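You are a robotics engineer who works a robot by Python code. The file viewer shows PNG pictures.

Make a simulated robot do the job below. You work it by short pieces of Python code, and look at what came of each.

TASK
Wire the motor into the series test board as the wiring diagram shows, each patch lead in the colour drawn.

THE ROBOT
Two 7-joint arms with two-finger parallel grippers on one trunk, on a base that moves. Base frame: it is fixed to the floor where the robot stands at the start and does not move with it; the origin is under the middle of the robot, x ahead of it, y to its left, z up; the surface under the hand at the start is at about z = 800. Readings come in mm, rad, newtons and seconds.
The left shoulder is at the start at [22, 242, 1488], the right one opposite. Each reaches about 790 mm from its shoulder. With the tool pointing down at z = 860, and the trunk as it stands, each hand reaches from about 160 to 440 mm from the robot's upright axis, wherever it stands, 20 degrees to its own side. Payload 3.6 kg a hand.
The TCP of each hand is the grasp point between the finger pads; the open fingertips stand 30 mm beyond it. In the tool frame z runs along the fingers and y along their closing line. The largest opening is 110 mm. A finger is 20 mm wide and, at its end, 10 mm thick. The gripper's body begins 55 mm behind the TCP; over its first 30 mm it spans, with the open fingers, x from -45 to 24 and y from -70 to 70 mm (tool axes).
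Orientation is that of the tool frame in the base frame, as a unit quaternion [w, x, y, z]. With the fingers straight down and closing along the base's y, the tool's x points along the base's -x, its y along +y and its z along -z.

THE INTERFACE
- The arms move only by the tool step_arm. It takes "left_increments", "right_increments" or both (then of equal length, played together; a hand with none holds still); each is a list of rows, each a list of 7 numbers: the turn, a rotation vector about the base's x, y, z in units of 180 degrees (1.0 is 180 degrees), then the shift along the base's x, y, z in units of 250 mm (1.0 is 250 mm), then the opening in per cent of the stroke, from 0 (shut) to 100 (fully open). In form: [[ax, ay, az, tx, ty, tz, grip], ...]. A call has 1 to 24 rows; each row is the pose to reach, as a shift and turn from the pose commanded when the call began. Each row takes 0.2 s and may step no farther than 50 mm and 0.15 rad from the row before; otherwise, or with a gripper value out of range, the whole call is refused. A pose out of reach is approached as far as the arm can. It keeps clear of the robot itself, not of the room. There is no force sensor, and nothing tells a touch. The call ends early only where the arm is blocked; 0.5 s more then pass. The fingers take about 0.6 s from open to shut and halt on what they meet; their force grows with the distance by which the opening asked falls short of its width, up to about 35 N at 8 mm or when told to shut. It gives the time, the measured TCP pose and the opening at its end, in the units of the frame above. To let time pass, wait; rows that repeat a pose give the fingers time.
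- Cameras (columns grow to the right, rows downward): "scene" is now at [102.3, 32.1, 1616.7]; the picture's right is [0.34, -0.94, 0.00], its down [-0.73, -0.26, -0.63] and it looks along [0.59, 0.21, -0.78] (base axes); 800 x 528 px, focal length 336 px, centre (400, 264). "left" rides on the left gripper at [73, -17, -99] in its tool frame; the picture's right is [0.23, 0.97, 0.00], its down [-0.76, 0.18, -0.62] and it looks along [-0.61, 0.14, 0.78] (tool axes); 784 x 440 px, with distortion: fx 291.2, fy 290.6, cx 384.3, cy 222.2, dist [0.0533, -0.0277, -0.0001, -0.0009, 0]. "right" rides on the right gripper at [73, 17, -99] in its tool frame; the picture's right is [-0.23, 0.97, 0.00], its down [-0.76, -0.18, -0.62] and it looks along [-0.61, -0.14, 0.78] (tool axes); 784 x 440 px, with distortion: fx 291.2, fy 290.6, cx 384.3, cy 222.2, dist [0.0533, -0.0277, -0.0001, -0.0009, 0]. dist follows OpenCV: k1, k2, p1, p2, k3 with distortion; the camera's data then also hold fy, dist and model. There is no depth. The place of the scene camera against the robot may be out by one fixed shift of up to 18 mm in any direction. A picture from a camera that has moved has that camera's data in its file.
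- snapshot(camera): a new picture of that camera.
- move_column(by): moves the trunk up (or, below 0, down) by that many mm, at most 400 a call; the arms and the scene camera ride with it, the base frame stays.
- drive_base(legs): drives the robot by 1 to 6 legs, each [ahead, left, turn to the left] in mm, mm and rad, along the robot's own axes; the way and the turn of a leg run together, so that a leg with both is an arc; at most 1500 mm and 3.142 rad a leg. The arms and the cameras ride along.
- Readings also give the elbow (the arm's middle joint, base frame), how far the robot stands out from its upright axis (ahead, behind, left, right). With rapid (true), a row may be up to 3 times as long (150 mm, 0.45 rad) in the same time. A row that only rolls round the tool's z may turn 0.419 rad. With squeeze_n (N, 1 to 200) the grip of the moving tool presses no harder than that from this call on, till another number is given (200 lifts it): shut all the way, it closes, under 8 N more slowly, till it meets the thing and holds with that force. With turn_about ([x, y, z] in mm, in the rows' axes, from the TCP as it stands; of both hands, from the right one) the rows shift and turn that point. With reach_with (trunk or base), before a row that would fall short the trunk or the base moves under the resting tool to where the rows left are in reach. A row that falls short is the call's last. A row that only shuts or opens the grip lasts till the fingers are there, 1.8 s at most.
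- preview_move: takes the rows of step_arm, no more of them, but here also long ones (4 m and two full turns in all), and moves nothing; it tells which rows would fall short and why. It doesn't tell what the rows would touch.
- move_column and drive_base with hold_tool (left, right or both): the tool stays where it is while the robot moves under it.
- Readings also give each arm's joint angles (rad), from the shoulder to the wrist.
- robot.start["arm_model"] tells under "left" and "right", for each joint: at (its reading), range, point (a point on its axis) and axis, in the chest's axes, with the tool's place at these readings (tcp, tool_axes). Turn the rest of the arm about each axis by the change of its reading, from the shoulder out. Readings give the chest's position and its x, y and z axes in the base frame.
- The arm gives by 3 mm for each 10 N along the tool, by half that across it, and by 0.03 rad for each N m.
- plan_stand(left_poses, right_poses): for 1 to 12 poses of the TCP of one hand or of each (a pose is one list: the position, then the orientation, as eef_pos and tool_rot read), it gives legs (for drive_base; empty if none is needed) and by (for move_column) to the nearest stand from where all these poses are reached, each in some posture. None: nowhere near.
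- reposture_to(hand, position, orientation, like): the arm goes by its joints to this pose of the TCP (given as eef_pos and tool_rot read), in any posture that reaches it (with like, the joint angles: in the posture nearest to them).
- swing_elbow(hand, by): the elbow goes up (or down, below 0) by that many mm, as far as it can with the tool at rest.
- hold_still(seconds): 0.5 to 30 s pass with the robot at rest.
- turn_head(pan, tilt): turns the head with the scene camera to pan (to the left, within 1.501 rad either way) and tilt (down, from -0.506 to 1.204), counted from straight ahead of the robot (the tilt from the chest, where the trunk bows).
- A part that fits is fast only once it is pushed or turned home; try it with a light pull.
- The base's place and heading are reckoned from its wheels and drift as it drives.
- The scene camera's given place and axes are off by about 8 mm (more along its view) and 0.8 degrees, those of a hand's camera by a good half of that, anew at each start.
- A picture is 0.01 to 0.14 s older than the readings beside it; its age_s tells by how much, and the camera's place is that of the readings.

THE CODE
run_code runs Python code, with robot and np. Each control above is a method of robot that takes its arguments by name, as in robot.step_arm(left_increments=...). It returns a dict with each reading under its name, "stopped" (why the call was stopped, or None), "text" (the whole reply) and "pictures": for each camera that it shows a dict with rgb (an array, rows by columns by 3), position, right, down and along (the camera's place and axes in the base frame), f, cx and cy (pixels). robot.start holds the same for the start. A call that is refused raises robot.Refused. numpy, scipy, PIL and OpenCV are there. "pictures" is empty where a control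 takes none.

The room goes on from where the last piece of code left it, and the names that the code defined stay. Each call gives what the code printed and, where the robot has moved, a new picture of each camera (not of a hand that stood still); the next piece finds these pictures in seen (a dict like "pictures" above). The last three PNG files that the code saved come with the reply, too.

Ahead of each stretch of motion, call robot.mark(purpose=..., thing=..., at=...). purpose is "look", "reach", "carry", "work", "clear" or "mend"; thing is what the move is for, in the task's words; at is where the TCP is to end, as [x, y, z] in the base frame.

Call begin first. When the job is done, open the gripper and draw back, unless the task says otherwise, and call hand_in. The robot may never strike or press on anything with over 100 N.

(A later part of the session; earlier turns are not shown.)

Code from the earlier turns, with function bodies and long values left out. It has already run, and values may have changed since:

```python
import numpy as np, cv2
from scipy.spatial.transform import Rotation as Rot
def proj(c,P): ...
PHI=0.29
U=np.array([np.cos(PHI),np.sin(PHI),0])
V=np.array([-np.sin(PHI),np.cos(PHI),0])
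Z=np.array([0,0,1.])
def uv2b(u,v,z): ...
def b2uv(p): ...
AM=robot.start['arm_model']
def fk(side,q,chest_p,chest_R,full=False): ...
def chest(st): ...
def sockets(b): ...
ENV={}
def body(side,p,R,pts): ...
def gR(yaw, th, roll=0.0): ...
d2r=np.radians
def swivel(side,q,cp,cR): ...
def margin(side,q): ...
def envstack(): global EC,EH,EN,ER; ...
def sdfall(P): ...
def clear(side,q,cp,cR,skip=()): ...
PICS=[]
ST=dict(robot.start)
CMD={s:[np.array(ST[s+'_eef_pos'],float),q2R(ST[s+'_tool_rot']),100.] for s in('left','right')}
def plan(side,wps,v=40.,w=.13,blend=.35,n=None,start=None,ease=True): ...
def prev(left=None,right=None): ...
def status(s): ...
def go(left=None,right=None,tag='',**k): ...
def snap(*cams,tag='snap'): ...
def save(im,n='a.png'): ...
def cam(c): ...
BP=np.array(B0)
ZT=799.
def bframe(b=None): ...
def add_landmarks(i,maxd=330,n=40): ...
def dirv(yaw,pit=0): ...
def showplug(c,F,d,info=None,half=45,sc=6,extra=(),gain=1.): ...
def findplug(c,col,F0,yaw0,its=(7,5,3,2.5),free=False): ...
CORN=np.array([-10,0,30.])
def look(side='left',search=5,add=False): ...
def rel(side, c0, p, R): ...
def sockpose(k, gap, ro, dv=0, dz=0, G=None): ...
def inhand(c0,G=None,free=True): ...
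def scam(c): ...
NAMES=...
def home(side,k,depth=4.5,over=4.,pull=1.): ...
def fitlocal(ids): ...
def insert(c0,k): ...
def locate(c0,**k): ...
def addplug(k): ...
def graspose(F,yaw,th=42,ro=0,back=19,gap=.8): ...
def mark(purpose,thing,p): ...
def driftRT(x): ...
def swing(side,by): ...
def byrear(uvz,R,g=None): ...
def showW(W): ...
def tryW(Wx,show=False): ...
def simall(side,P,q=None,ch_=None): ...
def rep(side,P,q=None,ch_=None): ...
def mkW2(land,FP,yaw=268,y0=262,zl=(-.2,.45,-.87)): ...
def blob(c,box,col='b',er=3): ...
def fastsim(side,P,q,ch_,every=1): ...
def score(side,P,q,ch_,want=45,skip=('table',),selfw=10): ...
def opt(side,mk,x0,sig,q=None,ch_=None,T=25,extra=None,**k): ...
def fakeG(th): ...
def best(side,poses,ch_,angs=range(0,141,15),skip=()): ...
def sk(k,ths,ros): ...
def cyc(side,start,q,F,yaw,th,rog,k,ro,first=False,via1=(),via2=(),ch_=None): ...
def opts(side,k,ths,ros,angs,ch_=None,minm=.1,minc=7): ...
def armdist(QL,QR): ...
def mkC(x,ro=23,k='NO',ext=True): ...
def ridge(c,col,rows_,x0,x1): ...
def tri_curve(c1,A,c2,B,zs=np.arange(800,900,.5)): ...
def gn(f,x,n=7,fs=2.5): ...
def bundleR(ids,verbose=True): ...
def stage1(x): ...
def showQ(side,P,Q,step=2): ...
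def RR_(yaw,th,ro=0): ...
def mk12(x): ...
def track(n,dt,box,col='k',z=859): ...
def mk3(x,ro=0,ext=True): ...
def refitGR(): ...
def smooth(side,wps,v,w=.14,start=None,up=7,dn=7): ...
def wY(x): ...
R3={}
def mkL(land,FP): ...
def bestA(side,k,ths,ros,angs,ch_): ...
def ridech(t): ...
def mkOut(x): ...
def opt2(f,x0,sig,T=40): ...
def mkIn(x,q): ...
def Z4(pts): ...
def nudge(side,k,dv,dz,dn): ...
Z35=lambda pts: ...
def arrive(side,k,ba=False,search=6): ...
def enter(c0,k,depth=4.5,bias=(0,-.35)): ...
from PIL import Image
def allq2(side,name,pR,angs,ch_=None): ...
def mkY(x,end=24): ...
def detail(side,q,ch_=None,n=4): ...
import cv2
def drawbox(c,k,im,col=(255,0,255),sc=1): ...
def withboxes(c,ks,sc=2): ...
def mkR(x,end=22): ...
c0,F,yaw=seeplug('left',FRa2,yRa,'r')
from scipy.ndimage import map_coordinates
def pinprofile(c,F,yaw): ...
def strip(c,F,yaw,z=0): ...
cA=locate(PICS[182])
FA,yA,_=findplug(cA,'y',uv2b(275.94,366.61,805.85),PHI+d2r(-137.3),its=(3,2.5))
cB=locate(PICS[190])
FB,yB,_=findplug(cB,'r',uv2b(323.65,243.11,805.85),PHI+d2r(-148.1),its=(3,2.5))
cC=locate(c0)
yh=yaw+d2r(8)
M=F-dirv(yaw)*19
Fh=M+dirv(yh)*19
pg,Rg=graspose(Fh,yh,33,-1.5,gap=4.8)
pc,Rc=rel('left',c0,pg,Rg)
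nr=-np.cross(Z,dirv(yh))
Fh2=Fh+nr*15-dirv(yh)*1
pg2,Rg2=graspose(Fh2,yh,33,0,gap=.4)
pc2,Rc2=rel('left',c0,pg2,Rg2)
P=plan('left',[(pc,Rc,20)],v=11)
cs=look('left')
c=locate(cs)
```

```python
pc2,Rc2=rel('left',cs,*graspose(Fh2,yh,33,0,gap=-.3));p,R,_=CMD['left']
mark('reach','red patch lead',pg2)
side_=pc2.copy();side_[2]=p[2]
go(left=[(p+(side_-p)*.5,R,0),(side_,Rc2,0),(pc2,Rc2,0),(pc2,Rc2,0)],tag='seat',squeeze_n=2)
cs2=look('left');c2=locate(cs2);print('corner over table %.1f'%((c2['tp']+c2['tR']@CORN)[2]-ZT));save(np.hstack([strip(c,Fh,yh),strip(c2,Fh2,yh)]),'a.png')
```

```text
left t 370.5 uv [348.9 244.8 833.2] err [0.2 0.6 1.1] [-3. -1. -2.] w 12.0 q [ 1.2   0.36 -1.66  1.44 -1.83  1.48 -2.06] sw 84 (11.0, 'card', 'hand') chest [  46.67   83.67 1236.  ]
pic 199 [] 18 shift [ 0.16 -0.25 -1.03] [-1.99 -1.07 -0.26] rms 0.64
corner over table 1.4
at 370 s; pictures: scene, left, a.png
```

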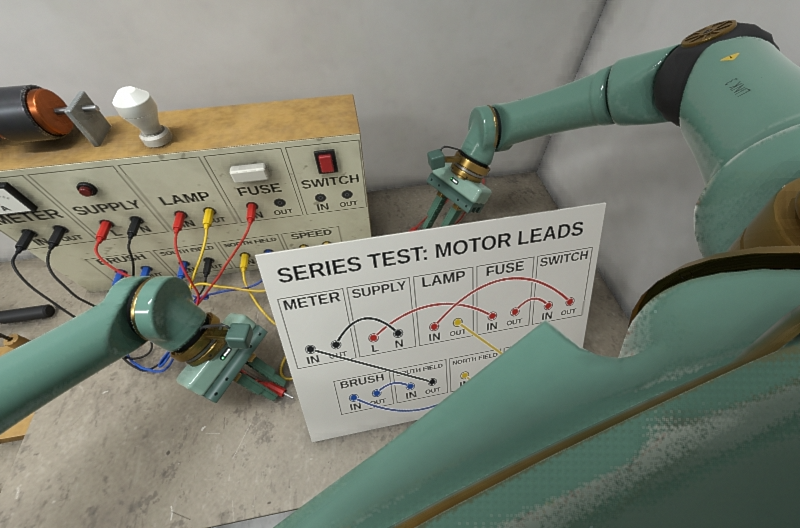

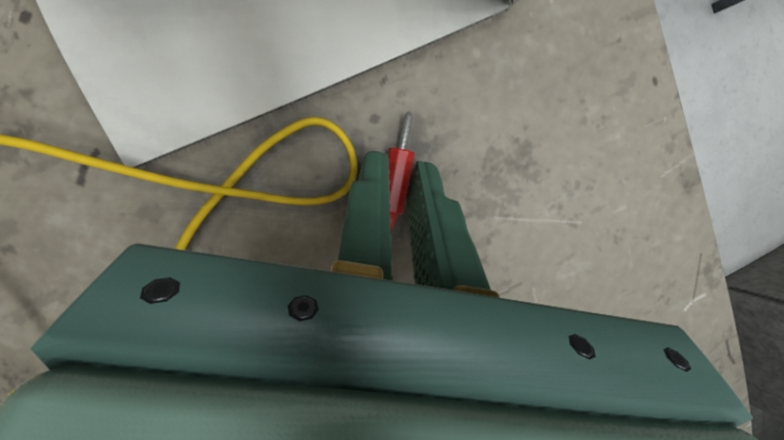

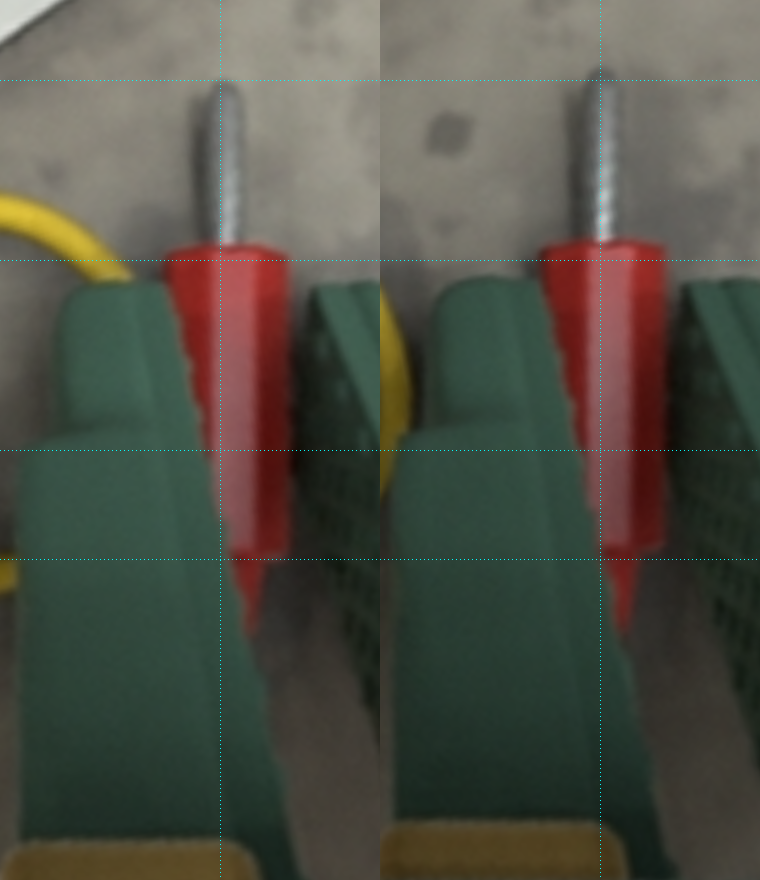

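```python
p,R,_=CMD['left']
go(left=[(p,R,0)],tag='squeeze',squeeze_n=200)
c1=look('left');c=fitlocal([c0['id'],cs['id'],c1['id']])
F2,yaw2,info=findplug(c,'r',Fh2,yh,its=(5,3,2.5));Ft=c['tR'].T@(F2-c['tp']);dt=c['tR'].T@dirv(yaw2)
print('in tool',Ft,dt,info['n'],info['rms'],'corner over table %.1f'%((c['tp']+c['tR']@CORN)[2]-ZT))
Ft[1]=0;dt[1]=0;GR=dict(F=Ft,d=dt/np.linalg.norm(dt),pic=c1['id'],col='r',side='left')
save(showplug(c,F2,dirv(yaw2),info,half=50,sc=4)); print(inhand(c1)[0])
```

```text
left t 371.1 uv [348.9 244.9 833.1] err [0.1 0.7 1. ] [-6. -3. -1.] w 11.0 q [ 1.2   0.36 -1.66  1.44 -1.83  1.47 -2.07] sw 84 (11.5, 'card', 'hand') chest [  46.77   83.67 1235.9 ]
pic 197 [] 22 shift [ 0.5   0.38 -0.47] [-0.46 -0.58 -0.66]
pic 198 [] 20 shift [ 0.62  0.34 -0.5 ] [-0.4  -0.68 -0.25]
pic 200 [] 18 shift [ 0.97 -0.16 -1.31] [-0.9  -1.23  0.3 ]
in tool [ 9.46  0.18 36.93] [0.84 0.   0.54] 46 0.25 corner over table 1.3
[-0.07  0.13 -0.04 -0.02  0.01]
at 371 s; pictures: scene, a.png
```

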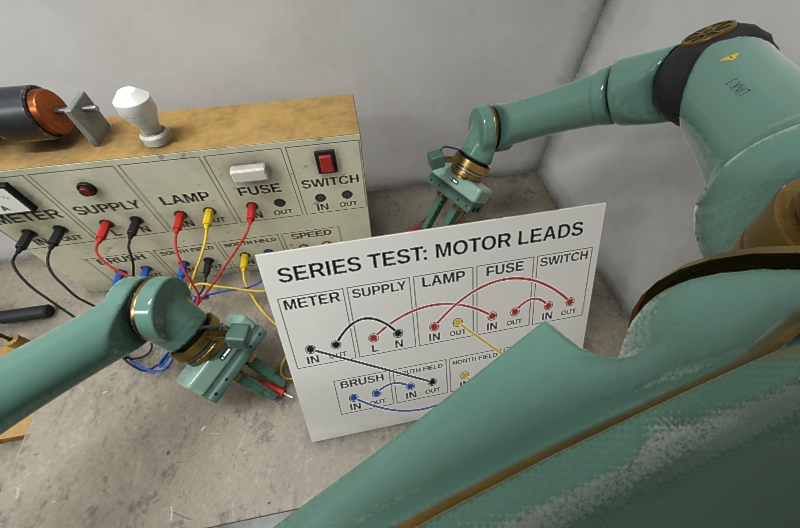

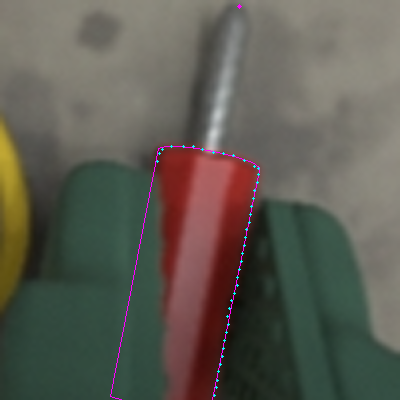

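```python
ch=chest(ST);q0=np.array(ST['left_joint angles']);p,R,_=CMD['left']
CAB=[(uv2b(540,236,968),uv2b(510,262,945)),(uv2b(510,262,945),uv2b(455,355,870)),(uv2b(540,302,968),uv2b(510,315,945)),(uv2b(510,315,945),uv2b(455,385,870)),(uv2b(540,346,968),uv2b(505,346,945)),(uv2b(505,346,945),uv2b(455,345,880))]
CABP=np.concatenate([np.linspace(a,b,8) for a,b in CAB])
def heldpts(pp,RR,G=None):
    G=G or GR
    return np.array([G['F']+G['d']*18,G['F'],G['F']-G['d']*25,G['F']-G['d']*45,[0,12,22],[0,-12,22]])@RR.T+pp
def heldclear(pp,RR,G=None):
    X=heldpts(pp,RR,G);D=sdfall(X)-np.array([2,6,6,4,12,12]);D[EN.index('table')]=1e3;return D
ro=16
p1,R1=sockpose('WO',7,ro)
def mkW(x):
    W=[(p+Z*45+V*22+U*12,R)]+[(uv2b(*x[i:i+3]),gR(PHI+d2r(x[i+3]),d2r(x[i+4]),d2r(x[i+5]))) for i in(0,6,12)]+[(p1,R1)]
    return plan('left',W,v=[28,40,38,32,22],w=.14)
def fW(x,show=False,q=None):
    P=mkW(x);Q=[a for a,e in fastsim('left',P,q0 if q is None else q,ch)];s=len(P)*.7
    for i,(q,(pp,RR,g)) in enumerate(zip(Q,P)):
        p_,R_,pts,ax=fk('left',q,*ch,True);B,r,nm=body('left',p_,R_,pts);D=sdfall(B)-r;D[EN.index('table')]=1e3
        c_=D.min();hc=heldclear(pp,RR).min();cb=(np.linalg.norm(np.r_[B,heldpts(pp,RR)][:,None]-CABP[None],axis=2).min(1)-np.r_[r,[2,6,6,4,12,12]]).min();m=margin('left',q)
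        L=np.linalg.norm(heldpts(pp,RR)[3]-uv2b(445,350,865));n=len(P)-1-i
        s+=max(35-c_,0)**2/60+max(min(25,7+5*n)-hc,0)**2/30+max(20-cb,0)**2/60+max(.25-m,0)**2*300+max(L-300,0)**2/100+np.linalg.norm(p_-pp)
        if show:print(i,b2uv(pp).round(),'env',clear('left',q,*ch,skip=['table']),'held %.0f cab %.0f m %.2f L %.0f sw %.0f'%(hc,cb,m,L,swivel('left',q,*ch)))
    return s
x0=[440,290,990,-70,33,5, 510,215,1025,-20,28,15, 525,110,1005,0,30,16]
xW=opt2(fW,x0,[12,15,12,8,4,5]*3,T=50);fW(xW,True)
```

```text
opt 336 evals 40.9 -> 22.6 [472.6, 321.8, 976.7, -85.5, 37.7, 8.1, 483.3, 219.6, 1049.5, -42.1, 15.5, 18.6, 523.3, 106.8, 1030.3, 3.1, 16.2, 16.4]
0 [352. 251. 846.] env (18.1, 'card', 'hand') held 26 cab 52 m 0.78 L 127 sw 85
1 [360. 263. 870.] env (29.7, 'card', 'hand') held 51 cab 52 m 0.80 L 107 sw 86
2 [377. 274. 892.] env (43.2, 'card', 'hand') held 68 cab 41 m 0.81 L 86 sw 86
3 [400. 286. 912.] env (60.2, 'card', 'hand') held 84 cab 36 m 0.81 L 67 sw 85
4 [423. 297. 932.] env (52.1, 'button', 'wrist') held 100 cab 27 m 0.80 L 59 sw 84
5 [445. 307. 952.] env (40.8, 'plugLI', 'hand') held 86 cab 28 m 0.79 L 66 sw 82
6 [461. 310. 971.] env (39.0, 'plugLI', 'hand') held 65 cab 25 m 0.79 L 83 sw 81
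7 [472. 303. 987.] env (45.6, 'plugLI', 'hand') held 53 cab 30 m 0.77 L 102 sw 80
8 [ 476.  289. 1000.] env (39.5, 'lamp', 'hand') held 51 cab 33 m 0.75 L 122 sw 80
9 [ 478.  270. 1013.] env (35.4, 'lamp', 'hand') held 54 cab 39 m 0.72 L 142 sw 81
10 [ 480.  252. 1026.] env (37.1, 'lamp', 'hand') held 53 cab 47 m 0.68 L 164 sw 81
11 [ 483.  233. 1037.] env (43.3, 'lamp', 'hand') held 56 cab 54 m 0.63 L 185 sw 82
12 [ 487.  214. 1042.] env (41.4, 'fuse', 'hand') held 58 cab 60 m 0.58 L 203 sw 82
13 [ 492.  195. 1044.] env (39.9, 'fuse', 'hand') held 53 cab 65 m 0.55 L 219 sw 81
14 [ 499.  175. 1042.] env (39.3, 'fuse', 'hand') held 48 cab 72 m 0.51 L 234 sw 80
15 [ 506.  155. 1039.] env (38.9, 'fuse', 'hand') held 41 cab 82 m 0.46 L 250 sw 80
16 [ 513.  136. 1035.] env (39.0, 'fuse', 'hand') held 32 cab 95 m 0.40 L 268 sw 80
17 [ 520.  116. 1031.] env (40.2, 'fuse', 'hand') held 28 cab 110 m 0.34 L 286 sw 80
18 [ 528.  102. 1020.] env (39.4, 'board', 'hand') held 23 cab 117 m 0.31 L 295 sw 80
19 [ 536.   93. 1003.] env (33.2, 'card', 'hand') held 11 cab 109 m 0.31 L 297 sw 80
20 [539.  89. 995.] env (23.1, 'card', 'wrist') held 6 cab 107 m 0.25 L 299 sw 79
at 371 s; pictures: none, as the robot has not moved
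```

```python
x=xW.copy()
W=[(p+Z*45+V*22+U*12,R)]+[(uv2b(*x[i:i+3]),gR(PHI+d2r(x[i+3]),d2r(x[i+4]),d2r(x[i+5]))) for i in(0,6,12)]+[(p1,R1)]
P=plan('left',W,v=[28,40,36,24,14],w=.135);Q=rep('left',P);prev(left=P)
print([round(heldclear(pp,RR).min()) for pp,RR,g in P])
mark('carry','red patch lead to '+NAMES['WO'],sockpose('WO',-18,ro)[0]);go(left=P,tag='carry');c0=arrive('left','WO')
```

```text
23 rows; env (18.0, 'card', 'hand') 0 self 147 22 margin 0.24 err 0.0 q [ 1.41 -0.1  -1.55  1.43 -2.63  1.29  0.9 ] sw 78
preview: every row is in reach
[26, 50, 67, 82, 97, 92, 70, 56, 51, 54, 53, 55, 57, 56, 51, 47, 39, 31, 28, 25, 17, 9, 6]
left t 376.2 uv [539.3  89.4 993.2] err [-0.3  0.8 -1.6] [-5. -8. -0.] w 11.0 q [ 1.42 -0.1  -1.57  1.44 -2.62  1.28  0.93] sw 79 (20.4, 'card', 'wrist') chest [  47.55   85.28 1235.8 ]
pic 201 ['WI', 'WO'] 9 shift [ 0.35 -0.72  0.46] [ 0.6  -0.3  -1.28] rms 0.38
tip: gap 6.39 dv 0.09 dz -1.57 | yaw 0.0 pitch 0.4 deg
in hand [-0.23  0.   -0.06 -0.06  0.02] at grasp [-0.07  0.13 -0.04 -0.02  0.01]
at 376 s; pictures: scene, left, a.png
```

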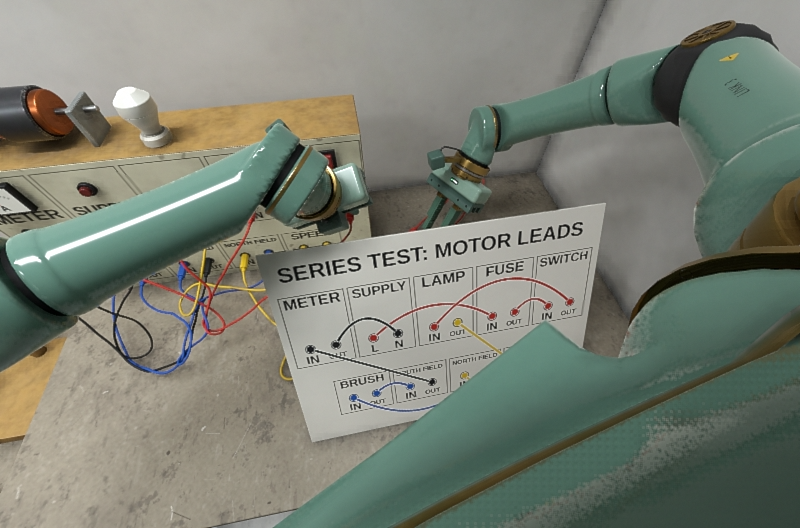

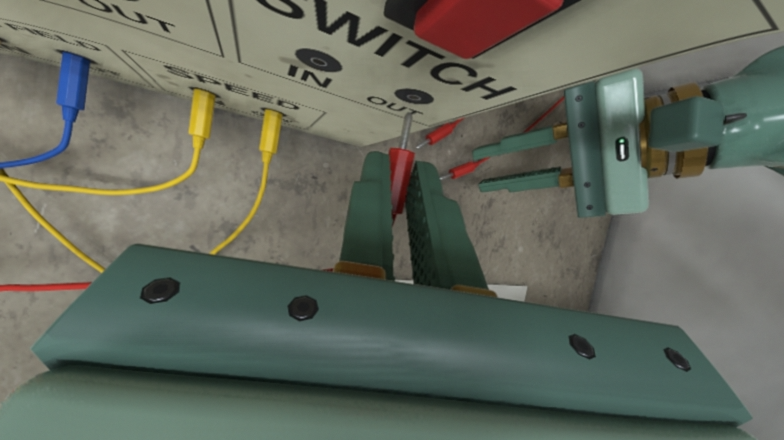

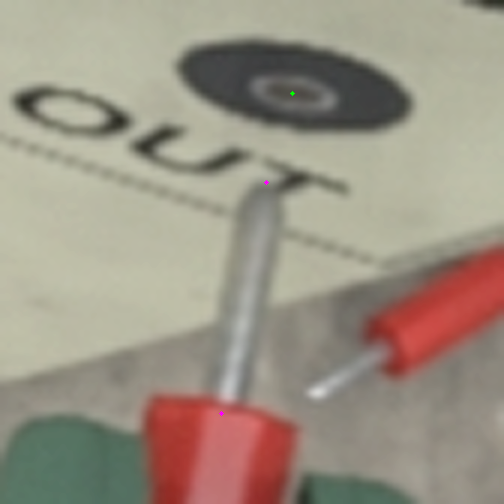

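```python
c1=insert(c0,'WO')
```

```text
left t 377.2 uv [547.6  89.3 995.7] err [-2.8 -0.1 -0.3] [-4. -3.  6.] w 11.0 q [ 1.42 -0.12 -1.55  1.38 -2.6   1.26  0.89] sw 79 (24.9, 'card', 'fore') chest [  46.37   84.26 1235.6 ]
pic 202 [] 6 shift [ 0.64 -0.34 -0.64] [ 0.2  -0.62 -3.15] rms 0.70
tip: gap -1.82 dv -0.36 dz 0.18 | yaw 0.1 pitch 0.1 deg
in hand [-0.23 -0.02 -0.05 -0.05  0.02]
CHECK ENTRY
at 377 s; pictures: scene, left, e.png
```

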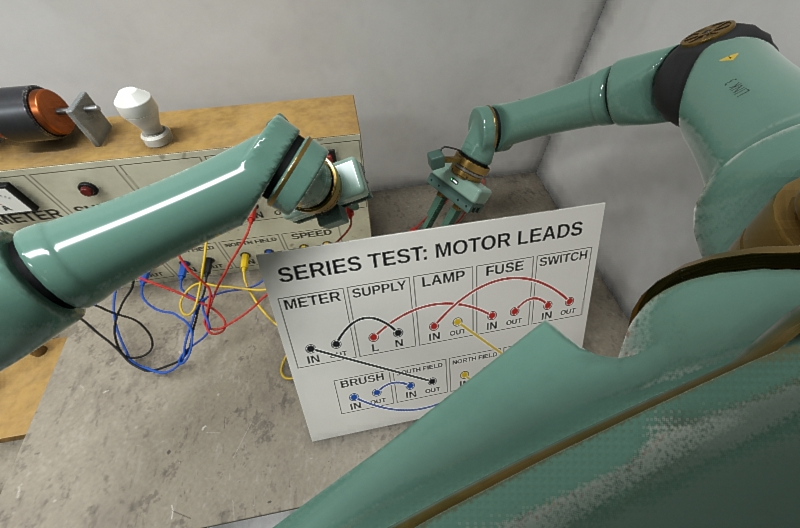

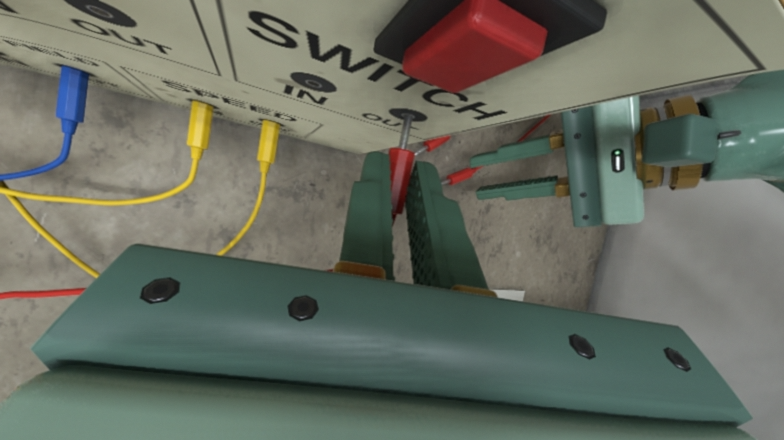

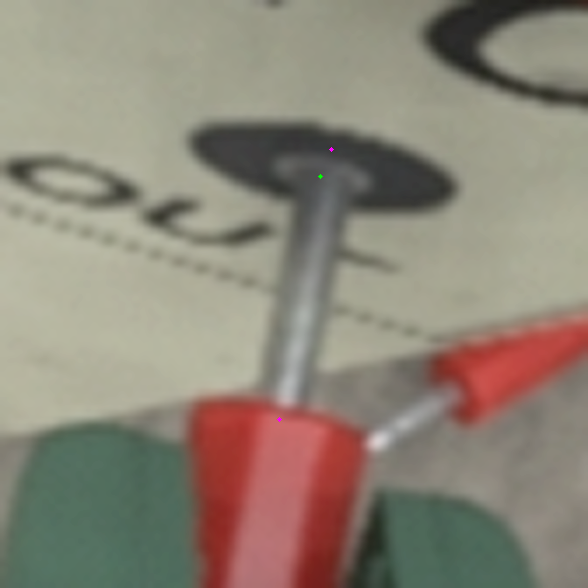

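```python
c1=nudge('left','WO',0,1.1,.6)
```

```text
left t 377.7 uv [550.5  89.4 995.4] err [-0.6  0.7 -1.7] [-3. -5.  4.] w 11.0 q [ 1.42 -0.12 -1.55  1.38 -2.6   1.26  0.89] sw 79 (24.3, 'switch', 'hand') chest [  44.65   85.34 1235.5 ]
pic 203 [] 6 shift [ 0.98 -0.33  0.16] [-0.11 -0.72 -1.4 ] rms 0.34
tip: gap -4.78 dv 0.23 dz 0.84 | yaw 0.2 pitch 0.2 deg
[-0.23  0.   -0.05 -0.06  0.02]
at 378 s; pictures: scene, e.png
```

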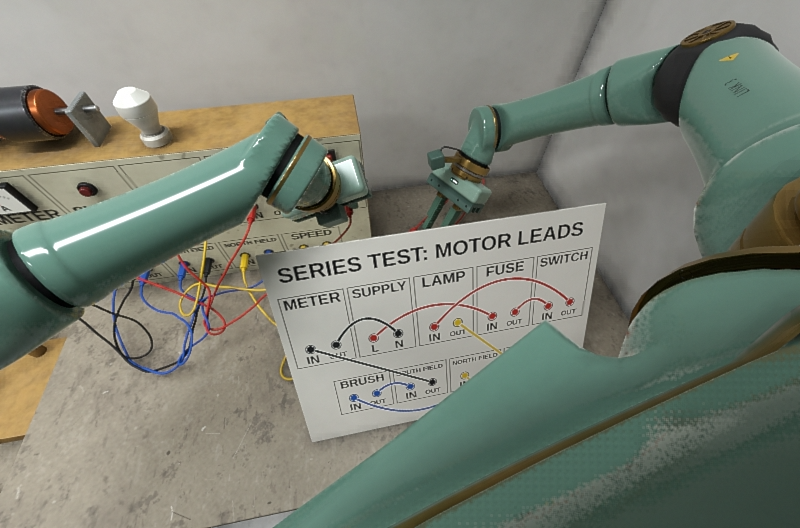

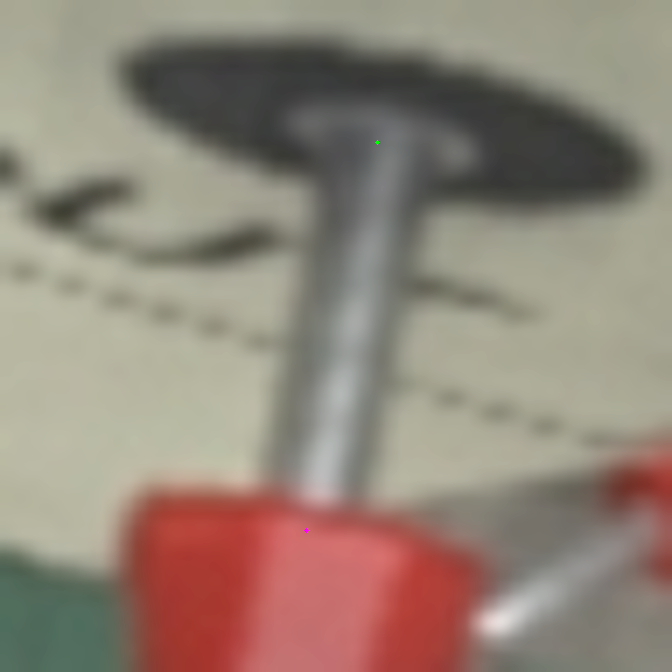

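```python
c1=home('left','WO',depth=4.9)
```

```text
left t 378.9 uv [563.7  89.6 996.2] err [-4.4 -0.5 -0.9] [-6.  1.  3.] w 11.0 q [ 1.42 -0.15 -1.54  1.28 -2.55  1.24  0.83] sw 78 (11.2, 'switch', 'hand') chest [  44.45   85.03 1238.4 ]
pic 204 [] 4 shift [ 0.24 -0.57 -0.38] [-0.43 -0.31 -1.73] rms 0.62
tip: gap -18.21 dv 0.48 dz 0.74 | yaw 0.1 pitch -0.2 deg
left t 379.6 uv [563.4  89.7 995.7] err [ 0.1  1.  -1.4] [-4. -9.  2.] w 11.0 q [ 1.42 -0.14 -1.54  1.31 -2.57  1.23  0.85] sw 78 (12.1, 'switch', 'hand') chest [  46.37   84.26 1235.7 ]
pic 205 [] 4 shift [ 0.96 -0.14 -0.08] [-0.21 -1.01 -1.76] rms 0.65
tip: gap -18.38 dv 0.35 dz 0.71 | yaw 0.1 pitch 0.4 deg
in hand [-0.04 -0.02 -0.04 -0.05  0.02]
at 380 s; pictures: scene, left, a.png
```

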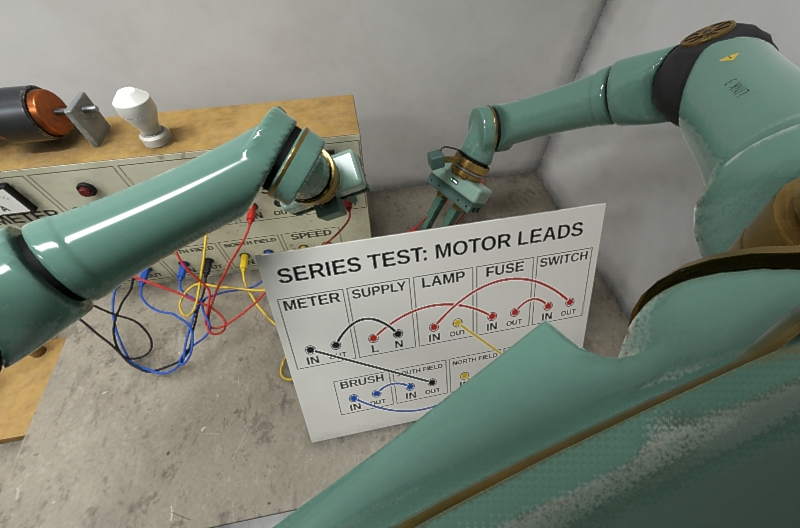

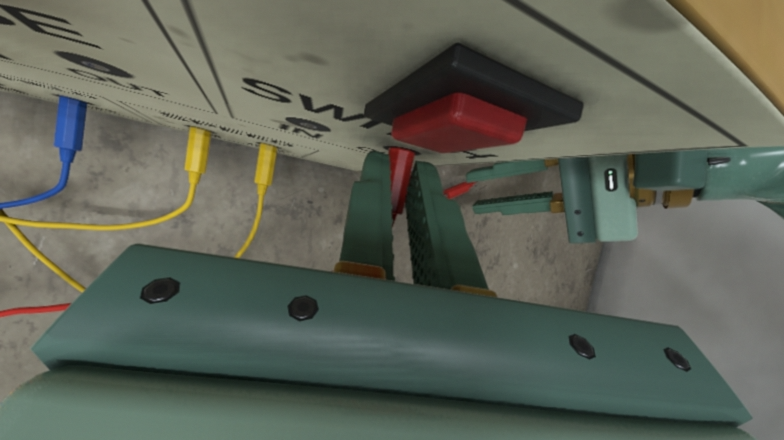

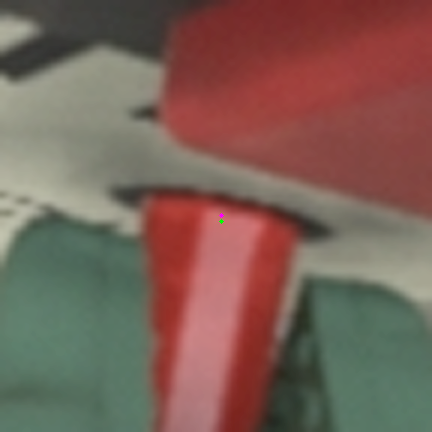

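```python
addplug('WO');ch=chest(ST);q0=np.array(ST['left_joint angles']);p,R,_=CMD['left']
pe,Re=uv2b(420,420,1090),gR(PHI+d2r(-12),d2r(42),d2r(14))
def mkO(x):
    W=[(p-R[:,2]*20+Z*2,R,22)]+[(uv2b(*x[i:i+3]),gR(PHI+d2r(x[i+3]),d2r(x[i+4]),d2r(x[i+5])),22) for i in(0,6)]+[(pe,Re,45)]
    return plan('left',W,v=[20,30,42,42],w=.14,start=[p,R,22])
def fO(x,show=False):
    P=mkO(x);Q=[a for a,e in fastsim('left',P,q0,ch)];s=len(P)*.7
    for i,(q,(pp,RR,g)) in enumerate(zip(Q,P)):
        c_=clear('left',q,*ch,skip=['table']);m=margin('left',q);tp=np.array([[a,b,26] for a in(-6,6) for b in(-18,18)])@RR.T+pp;hc=(sdfall(tp)-6).min()
        s+=max(min(40,20+5*i)-c_[0],0)**2/40+max(.25-m,0)**2*300+max(min(25,7+4*i)-hc,0)**2/30
        if show:print(i,b2uv(pp).round(),c_,'tips %.0f m %.2f sw %.0f'%(hc,m,swivel('left',q,*ch)))
    return s
xO=opt2(fO,[525,105,1055,0,22,16, 490,230,1085,-10,28,15],[8,10,10,6,4,4]*2,T=25);fO(xO,True)
```

```text
opt 618 evals 9.3 -> 9.3 [519.1, 105.0, 1057.3, 4.9, 20.7, 16.0, 489.2, 225.9, 1092.1, -8.9, 22.0, 10.6]
0 [ 558.   91. 1006.] (14.1, 'switch', 'hand') tips 7 m 0.27 sw 79
1 [ 544.   96. 1026.] (25.9, 'switch', 'hand') tips 14 m 0.30 sw 80
2 [ 526.  103. 1048.] (41.8, 'switch', 'hand') tips 27 m 0.32 sw 81
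3 [ 513.  129. 1064.] (47.7, 'card', 'hand') tips 41 m 0.40 sw 82
4 [ 504.  168. 1075.] (51.9, 'card', 'hand') tips 40 m 0.51 sw 84
5 [ 494.  207. 1086.] (62.2, 'card', 'hand') tips 48 m 0.63 sw 84
6 [ 482.  246. 1091.] (66.3, 'lamp', 'hand') tips 60 m 0.68 sw 84
7 [ 468.  285. 1091.] (84.6, 'lamp', 'hand') tips 79 m 0.67 sw 83
8 [ 454.  324. 1091.] (105.2, 'lamp', 'hand') tips 106 m 0.59 sw 81
9 [ 440.  363. 1091.] (125.6, 'motor', 'hand') tips 108 m 0.54 sw 80
10 [ 426.  402. 1090.] (134.1, 'button', 'hand') tips 109 m 0.52 sw 80
11 [ 420.  420. 1090.] (140.2, 'button', 'hand') tips 114 m 0.52 sw 80
at 380 s; pictures: none, as the robot has not moved
```

```python
x=xO
W=[(p-R[:,2]*20+Z*2,R,22)]+[(uv2b(*x[i:i+3]),gR(PHI+d2r(x[i+3]),d2r(x[i+4]),d2r(x[i+5])),22) for i in(0,6)]+[(pe,Re,100)]
P=plan('left',W,v=[18,26,40,42],w=.13,start=[p,R,22]);rep('left',P);prev(left=P)
mark('clear','red patch lead',pe);go(left=[(p,R,22)],tag='open');go(left=P,tag='rest')
l2=look('left');r0=look('right');s3=snap('scene')
Image.fromarray(s3['rgb'][130:420,0:400]).resize((400*4,290*4),Image.BICUBIC).save('a.png');save(r0['rgb'],'b.png')
```

```text
13 rows; env (13.7, 'switch', 'hand') 0 self 148 0 margin 0.27 err 0.0 q [ 1.4   0.99 -1.25  2.   -2.01  1.11  0.11] sw 80
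preview: every row is in reach
left t 380.4 uv [564.   89.3 995.2] err [ 0.8  0.8 -1.9] [ 4. -1.  2.] w 23.6 q [ 1.43 -0.15 -1.54  1.3  -2.57  1.24  0.84] sw 79 (12.4, 'switch', 'hand') chest [  45.86   84.35 1236.4 ]
left t 383.3 uv [ 418.6  420.7 1088.3] err [-1.5  0.2 -1.7] [ 1. -4. -2.] w 110.0 q [ 1.4   0.99 -1.25  2.   -2.01  1.1   0.11] sw 80 (141.8, 'button', 'hand') chest [  45.66   84.55 1236.5 ]
at 383 s; pictures: scene, left, a.png, b.png
```

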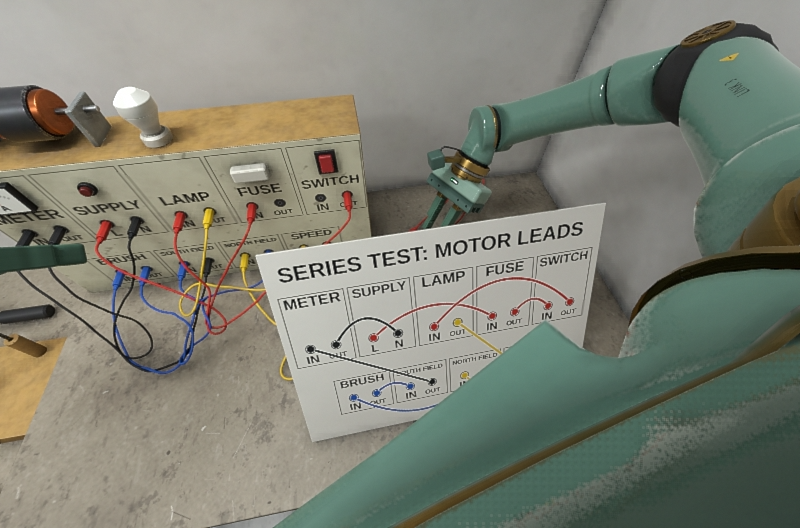

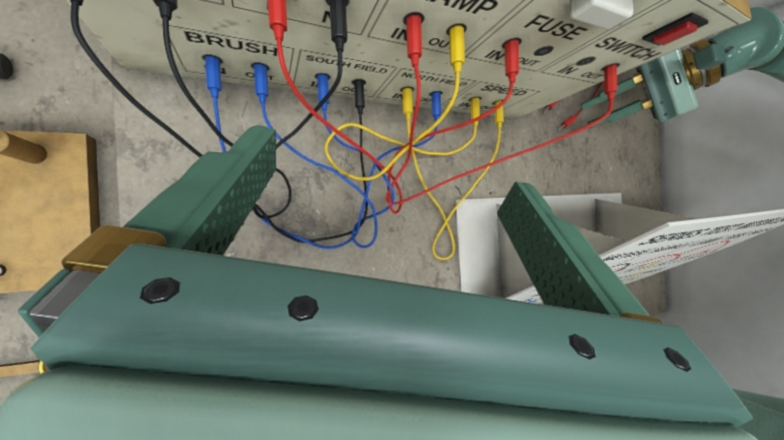

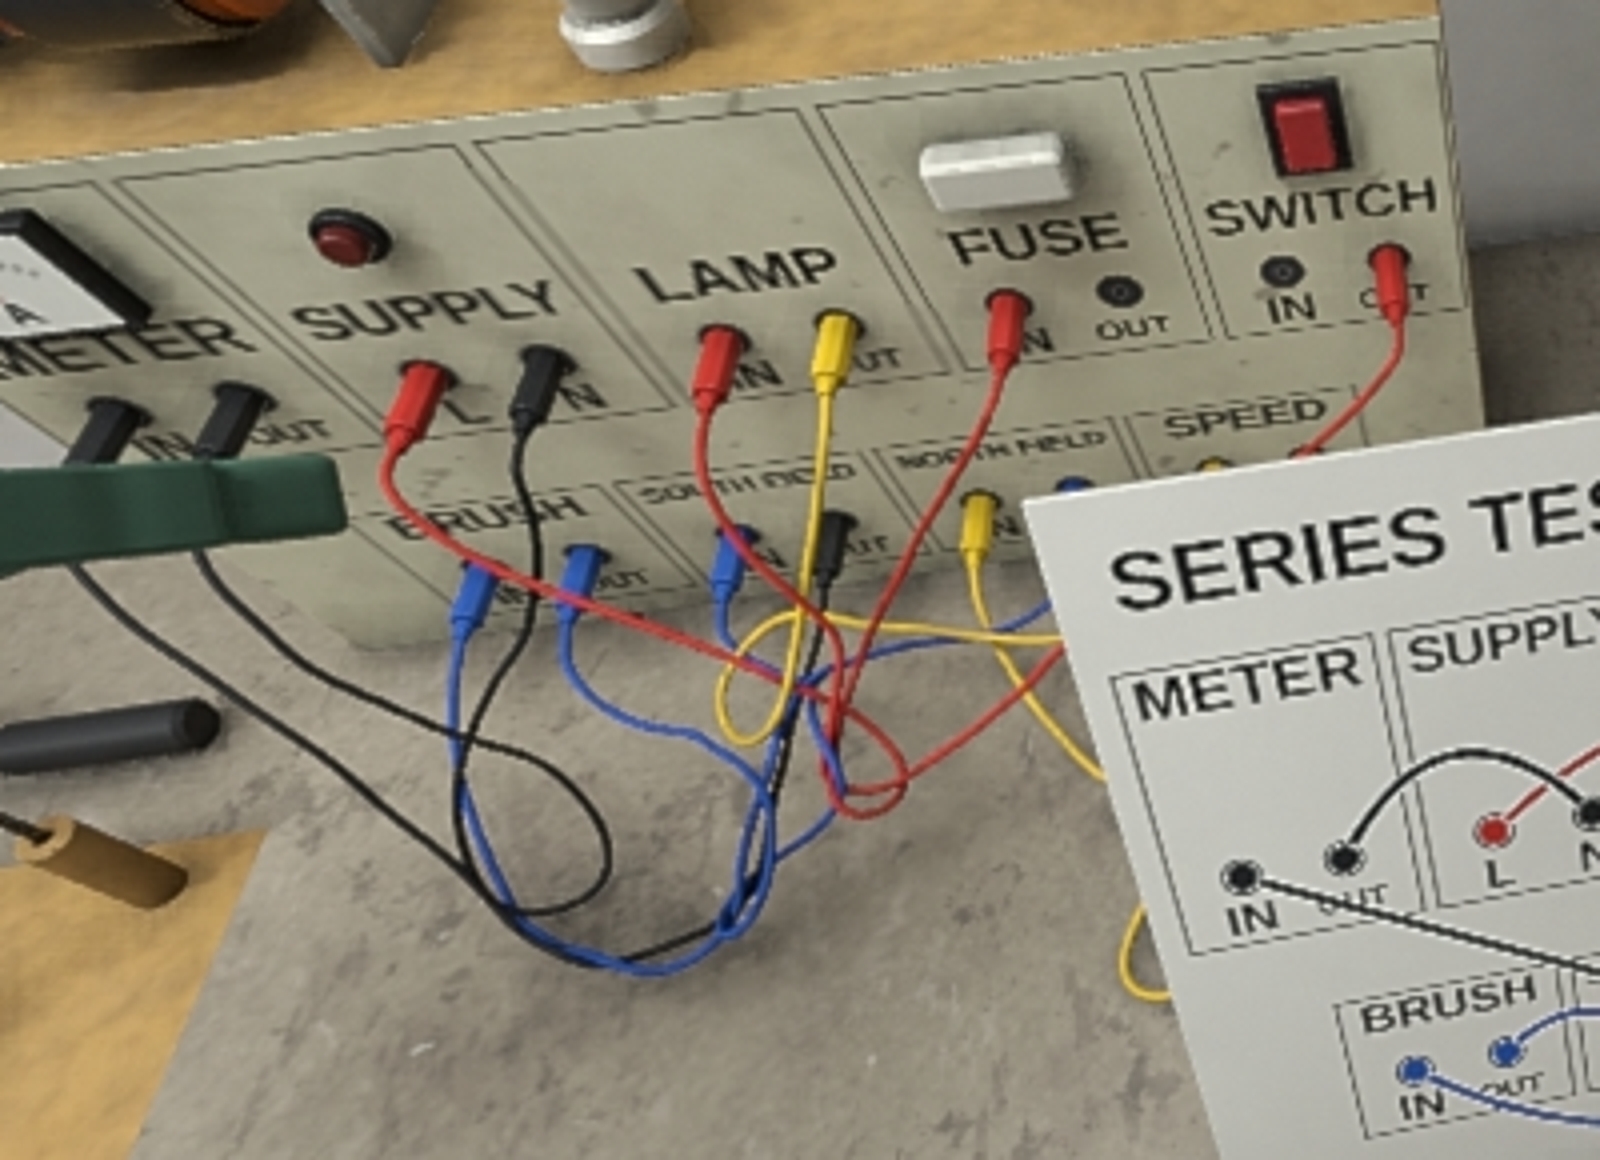

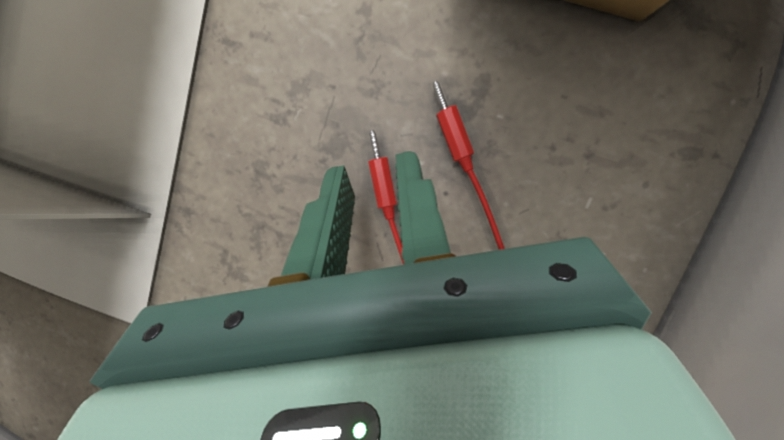

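```python
ch=chest(ST);status('right')
c=locate(r0)
Fb,yb,ib=findplug(c,'r',*R3['b'][:2],its=(9,7,5,3,2.5)) if isinstance(R3['b'],(tuple,list)) else (None,None,None)
Fa,ya,ia=findplug(c,'r',*R3['a'][:2],its=(9,7,5,3,2.5))
print(b2uv(Fb),np.degrees(yb-PHI),ib['n'],ib['rms'],b2uv(Fa),np.degrees(ya-PHI),ia['n'],ia['rms'])
save(np.hstack([strip(c,Fb,yb),strip(c,Fa,ya)]),'a.png')
opts('right','WI',[30,33,36],[-20,-15,-10,0,10,15],range(100,151,10),minc=5)
opts('right','FO',[30,33,36],[-20,-15,-10,0,10,15,20],range(100,151,10),minc=3)
for th in(30,33,36): allq2('right','b%d'%th,graspose(Fb,yb,th),[118])
print(np.array(AM['right']['range']).T)
```

```text
right t 383.3 uv [604.  -87.7 863. ] err [-1.5  0.7 -0.3] [-5. -1.  1.] w 24.7 q [ 1.5   1.08 -2.05  1.32 -1.09  1.14 -2.14] sw 118 (39.4, 'wallr', 'upper') chest [  45.66   84.55 1236.5 ]
pic 207 [] 14 shift [ 1.32 -0.95 -0.52] [-0.48 -0.27 -2.92] rms 0.63
[590.34 -64.1  805.85] 121.04535488826575 53 0.19 [620.08 -24.1  805.85] 131.87941944793783 64 0.2
  WI 30 -20 110(m0.12 c5 switch) 120(m0.17 c5 switch) 130(m0.10 c5 switch)
  WI 30 -15 110(m0.18 c7 switch) 120(m0.26 c6 switch) 130(m0.13 c6 switch)
  WI 30 -10 100(m0.11 c8 switch) 110(m0.23 c8 switch) 120(m0.32 c8 switch) 130(m0.16 c8 switch)
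  WI 30 0 100(m0.13 c5 switch) 110(m0.29 c5 switch) 120(m0.36 c5 switch) 130(m0.21 c5 switch)
  WI 33 -20 130(m0.10 c7 switch)
  WI 33 -15 120(m0.17 c8 switch) 130(m0.13 c8 switch)
  WI 33 -10 110(m0.14 c10 switch) 120(m0.24 c10 switch) 130(m0.16 c10 switch)
  WI 33 0 110(m0.21 c7 switch) 120(m0.34 c7 switch) 130(m0.21 c7 switch)
  WI 33 10 110(m0.22 c6 switch) 120(m0.39 c6 switch) 130(m0.24 c6 switch) 140(m0.11 c6 switch)
  WI 33 15 110(m0.21 c6 switch) 120(m0.40 c6 switch) 130(m0.26 c6 switch) 140(m0.12 c6 switch)
  WI 36 -15 130(m0.13 c5 card)
  WI 36 -10 120(m0.16 c5 card) 130(m0.16 c5 card)
  WI 36 0 110(m0.13 c5 card) 120(m0.26 c5 card) 130(m0.21 c5 card)
  WI 36 10 110(m0.15 c5 card) 120(m0.32 c5 card) 130(m0.24 c5 card) 140(m0.11 c5 card)
  WI 36 15 110(m0.14 c5 card) 120(m0.33 c5 card) 130(m0.25 c5 card) 140(m0.12 c5 card)
  FO 33 -20 110(m0.11 c3 fuse) 120(m0.19 c3 fuse) 130(m0.20 c3 fuse)
  FO 33 -15 110(m0.17 c4 fuse) 120(m0.28 c4 fuse) 130(m0.22 c3 fuse)
  FO 33 -10 110(m0.22 c4 fuse) 120(m0.34 c4 fuse) 130(m0.24 c4 fuse) 140(m0.11 c4 fuse)
  FO 33 0 100(m0.11 c5 fuse) 110(m0.28 c5 fuse) 120(m0.42 c5 fuse) 130(m0.28 c5 fuse) 140(m0.15 c5 fuse)
  FO 33 10 110(m0.29 c4 fuse) 120(m0.44 c4 fuse) 130(m0.30 c4 fuse) 140(m0.17 c4 fuse)
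  FO 33 15 110(m0.27 c3 fuse) 120(m0.45 c3 fuse) 130(m0.31 c3 fuse) 140(m0.18 c3 fuse)
  FO 33 20 110(m0.24 c4 fuse) 120(m0.45 c4 fuse) 130(m0.31 c4 fuse) 140(m0.18 c4 fuse)
  FO 36 -20 120(m0.12 c4 card) 130(m0.19 c4 card)
  FO 36 -15 120(m0.20 c6 card) 130(m0.22 c6 card)
  FO 36 -10 110(m0.14 c7 card) 120(m0.27 c7 card) 130(m0.24 c7 card) 140(m0.11 c7 card)
  FO 36 0 110(m0.20 c6 card) 120(m0.36 c6 card) 130(m0.28 c6 card) 140(m0.15 c6 card)
  FO 36 10 110(m0.22 c6 card) 120(m0.40 c6 card) 130(m0.30 c6 card) 140(m0.17 c6 card)
  FO 36 15 110(m0.20 c7 fuse) 120(m0.40 c7 fuse) 130(m0.30 c7 fuse) 140(m0.17 c7 fuse)
  FO 36 20 110(m0.18 c7 fuse) 120(m0.38 c7 fuse) 130(m0.31 c7 fuse) 140(m0.18 c7 fuse)
b30
    118 [ 1.4   1.03 -1.99  1.27 -1.14  1.09 -2.12] m0.58 (50.3, 'wallr', 'upper') self 286
b33
    118 [ 1.37  1.03 -1.96  1.21 -1.08  1.13 -2.21] m0.61 (51.3, 'wallr', 'upper') self 286
b36
    118 [ 1.33  1.02 -1.93  1.16 -1.04  1.19 -2.29] m0.64 (48.7, 'card', 'fore') self 286
[[-1.15 -0.4  -2.57  0.03 -2.86 -2.86 -3.  ]
 [ 2.97  2.57  2.57  2.51  2.86  2.86  3.  ]]
at 383 s; pictures: a.png
```

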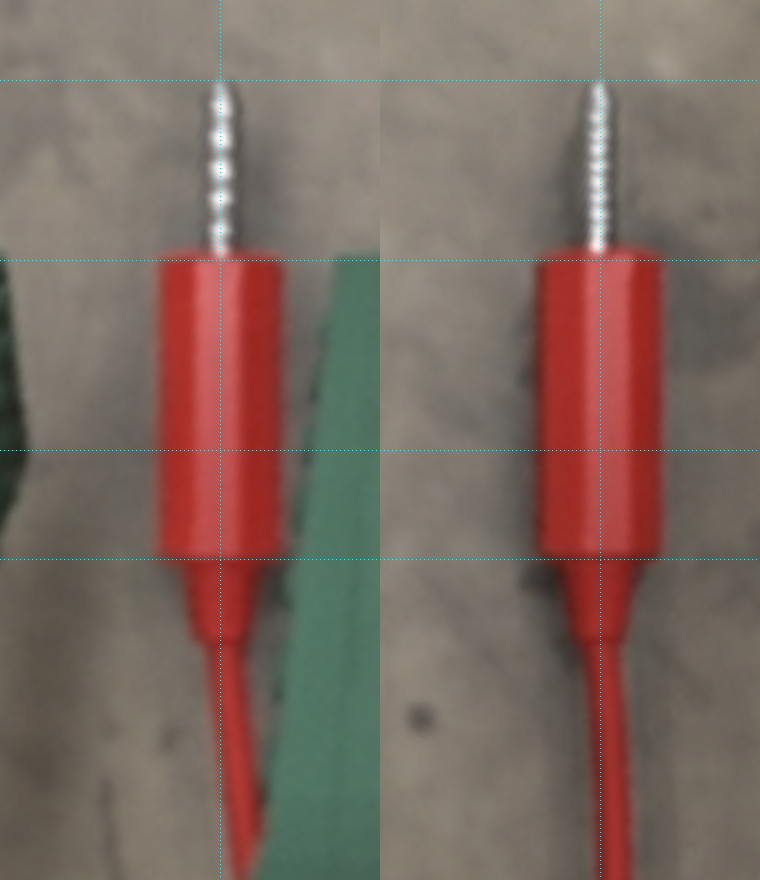

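```python
from scipy.optimize import minimize
ids=[174,177,184,188,192,195,l2['id']]
Rb_=Rot.from_rotvec([0,0,BP[2]]).as_matrix();_,nb,vb=bframe();SFO=sockets(BP)['FO']
def boxpts(x):
    # front standoff, v right, v left, z bottom, z top relative to FO's mouth
    return np.array([SFO-nb*a+vb*b+Z*d for a in(-2,x[0]) for b in x[1:3] for d in x[3:5]])
x0=np.array([22,-2,46,60,78.])
CS=[cam(PICS[i]) for i in ids];MS=[]
for c in CS:
    g=c['rgb'].astype(int);m=((g[...,2]>g[...,0]-9)&(g.sum(2)>330)&(np.ptp(g,axis=2)<22)).astype(np.uint8)
    uv=np.asarray(proj(c,boxpts(x0+[6,-8,8,-10,10])));roi=np.zeros_like(m);cv2.fillConvexPoly(roi,cv2.convexHull(uv.astype(np.int32)),1)
    m=cv2.morphologyEx(m*roi,cv2.MORPH_OPEN,np.ones((5,5)));n,lab,stt,_=cv2.connectedComponentsWithStats(m);MS.append((lab==1+stt[1:,4].argmax()).astype(np.uint8))
def rend(c,x):
    uv=np.asarray(proj(c,boxpts(x)));m=np.zeros(c['rgb'].shape[:2],np.uint8);cv2.fillConvexPoly(m,cv2.convexHull((uv*16).astype(np.int32)),255,cv2.LINE_AA,4);return m/255
def cost(x): return sum(np.abs(rend(c,x)-m).sum()/m.sum() for c,m in zip(CS,MS))
r=minimize(cost,x0,method='Nelder-Mead',options=dict(initial_simplex=np.r_[[x0],x0+np.eye(5)*4],maxiter=400));xf=r.x;print(xf,r.fun,b2uv(SFO))
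ENV['tmp']=(SFO-nb*(xf[0]-2)/2+vb*(xf[1]+xf[2])/2+Z*(xf[3]+xf[4])/2,Rb_,np.array([(xf[0]+2)/2,(xf[2]-xf[1])/2,(xf[4]-xf[3])/2]))
ims=[withboxes(c,['tmp'],2)[:520,900:] for c in CS[:6]];save(np.vstack([np.hstack(ims[:2]),np.hstack(ims[2:4])]),'a.png')
FUSE=ENV.pop('tmp')
```

```text
[13.9  -5.31 36.63 78.54 75.35] 1.5998274786965154 [590.99 192.08 969.85]
at 383 s; pictures: a.png
```

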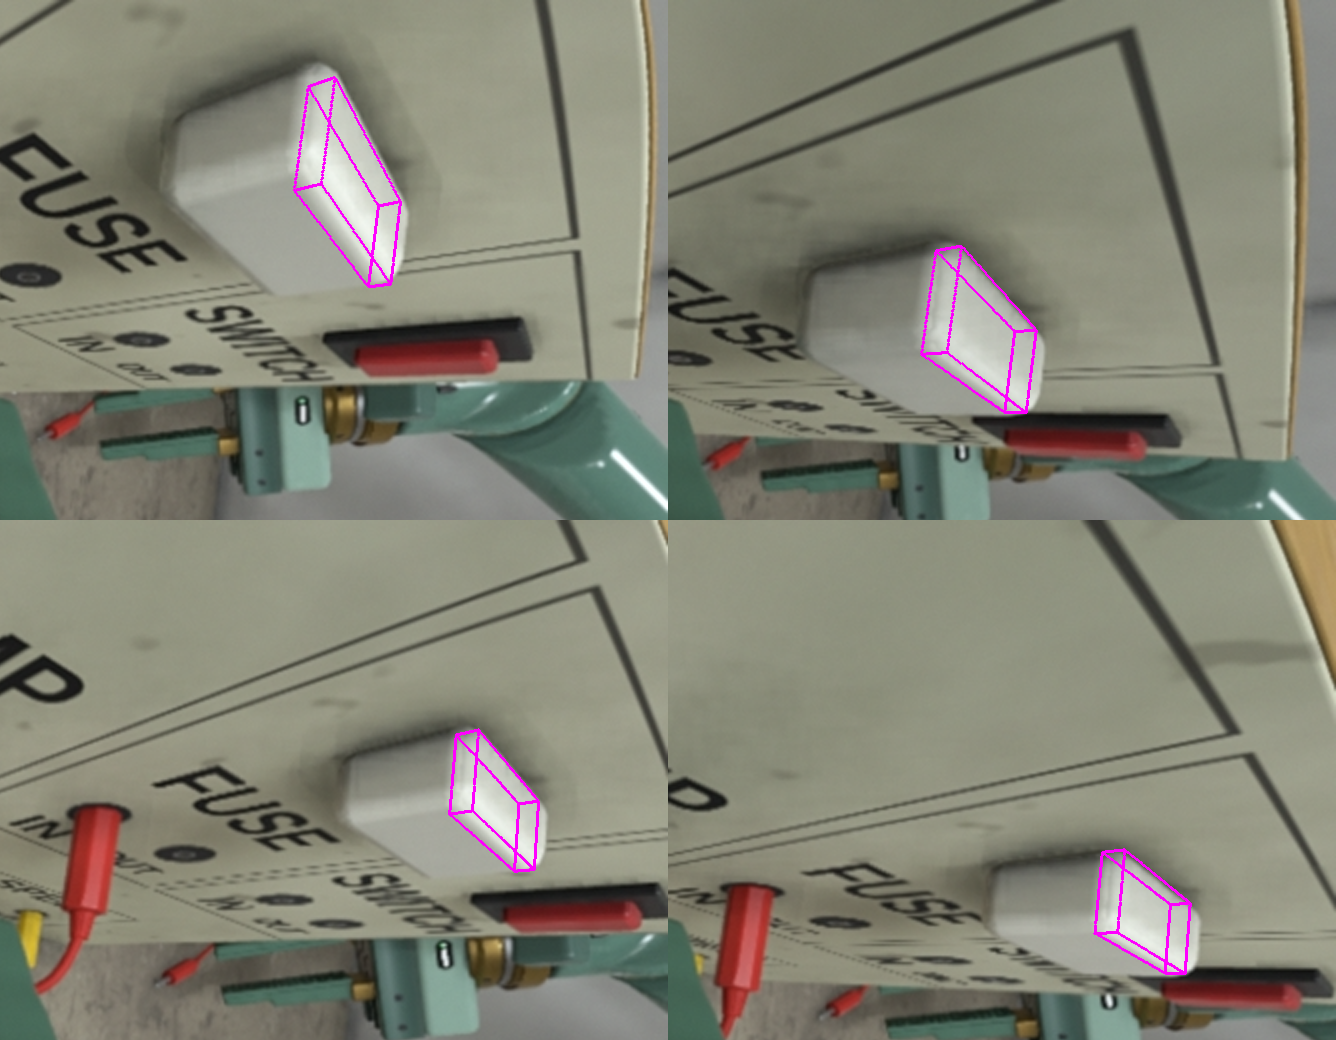

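```python
MS=[]
for c in CS:
    g=cv2.GaussianBlur(c['rgb'],(3,3),0).astype(int);m=((g[...,2]>g[...,0]*.9)&(g.sum(2)>240)&(np.ptp(g,axis=2)<22)).astype(np.uint8)
    uv=np.asarray(proj(c,boxpts(np.array([20,-12,54,50,86.]))));roi=np.zeros_like(m);cv2.fillConvexPoly(roi,cv2.convexHull(uv.astype(np.int32)),1)
    m=cv2.morphologyEx(m*roi,cv2.MORPH_OPEN,np.ones((5,5)));n,lab,stt,_=cv2.connectedComponentsWithStats(m);MS.append((lab==1+stt[1:,4].argmax()).astype(np.uint8))
x0=np.array([14,-2,46,58,79.])
r=minimize(cost,x0,method='Nelder-Mead',options=dict(initial_simplex=np.r_[[x0],x0+np.eye(5)*3],maxiter=400));xf=r.x;print(xf,r.fun)
ENV['tmp']=(SFO-nb*(xf[0]-2)/2+vb*(xf[1]+xf[2])/2+Z*(xf[3]+xf[4])/2,Rb_,np.array([(xf[0]+2)/2,(xf[2]-xf[1])/2,(xf[4]-xf[3])/2]))
ims=[withboxes(c,['tmp','switch'],2)[:520,900:] for c in CS[:6]];save(np.vstack([np.hstack(ims[:2]),np.hstack(ims[2:4])]),'a.png')
FUSE=ENV.pop('tmp');save(withboxes(cam(PICS[203]),['switch'],2),'b.png')
```

```text
[13.53 -7.84 36.77 59.4  78.84] 0.8019369584527303
at 383 s; pictures: a.png, b.png
```

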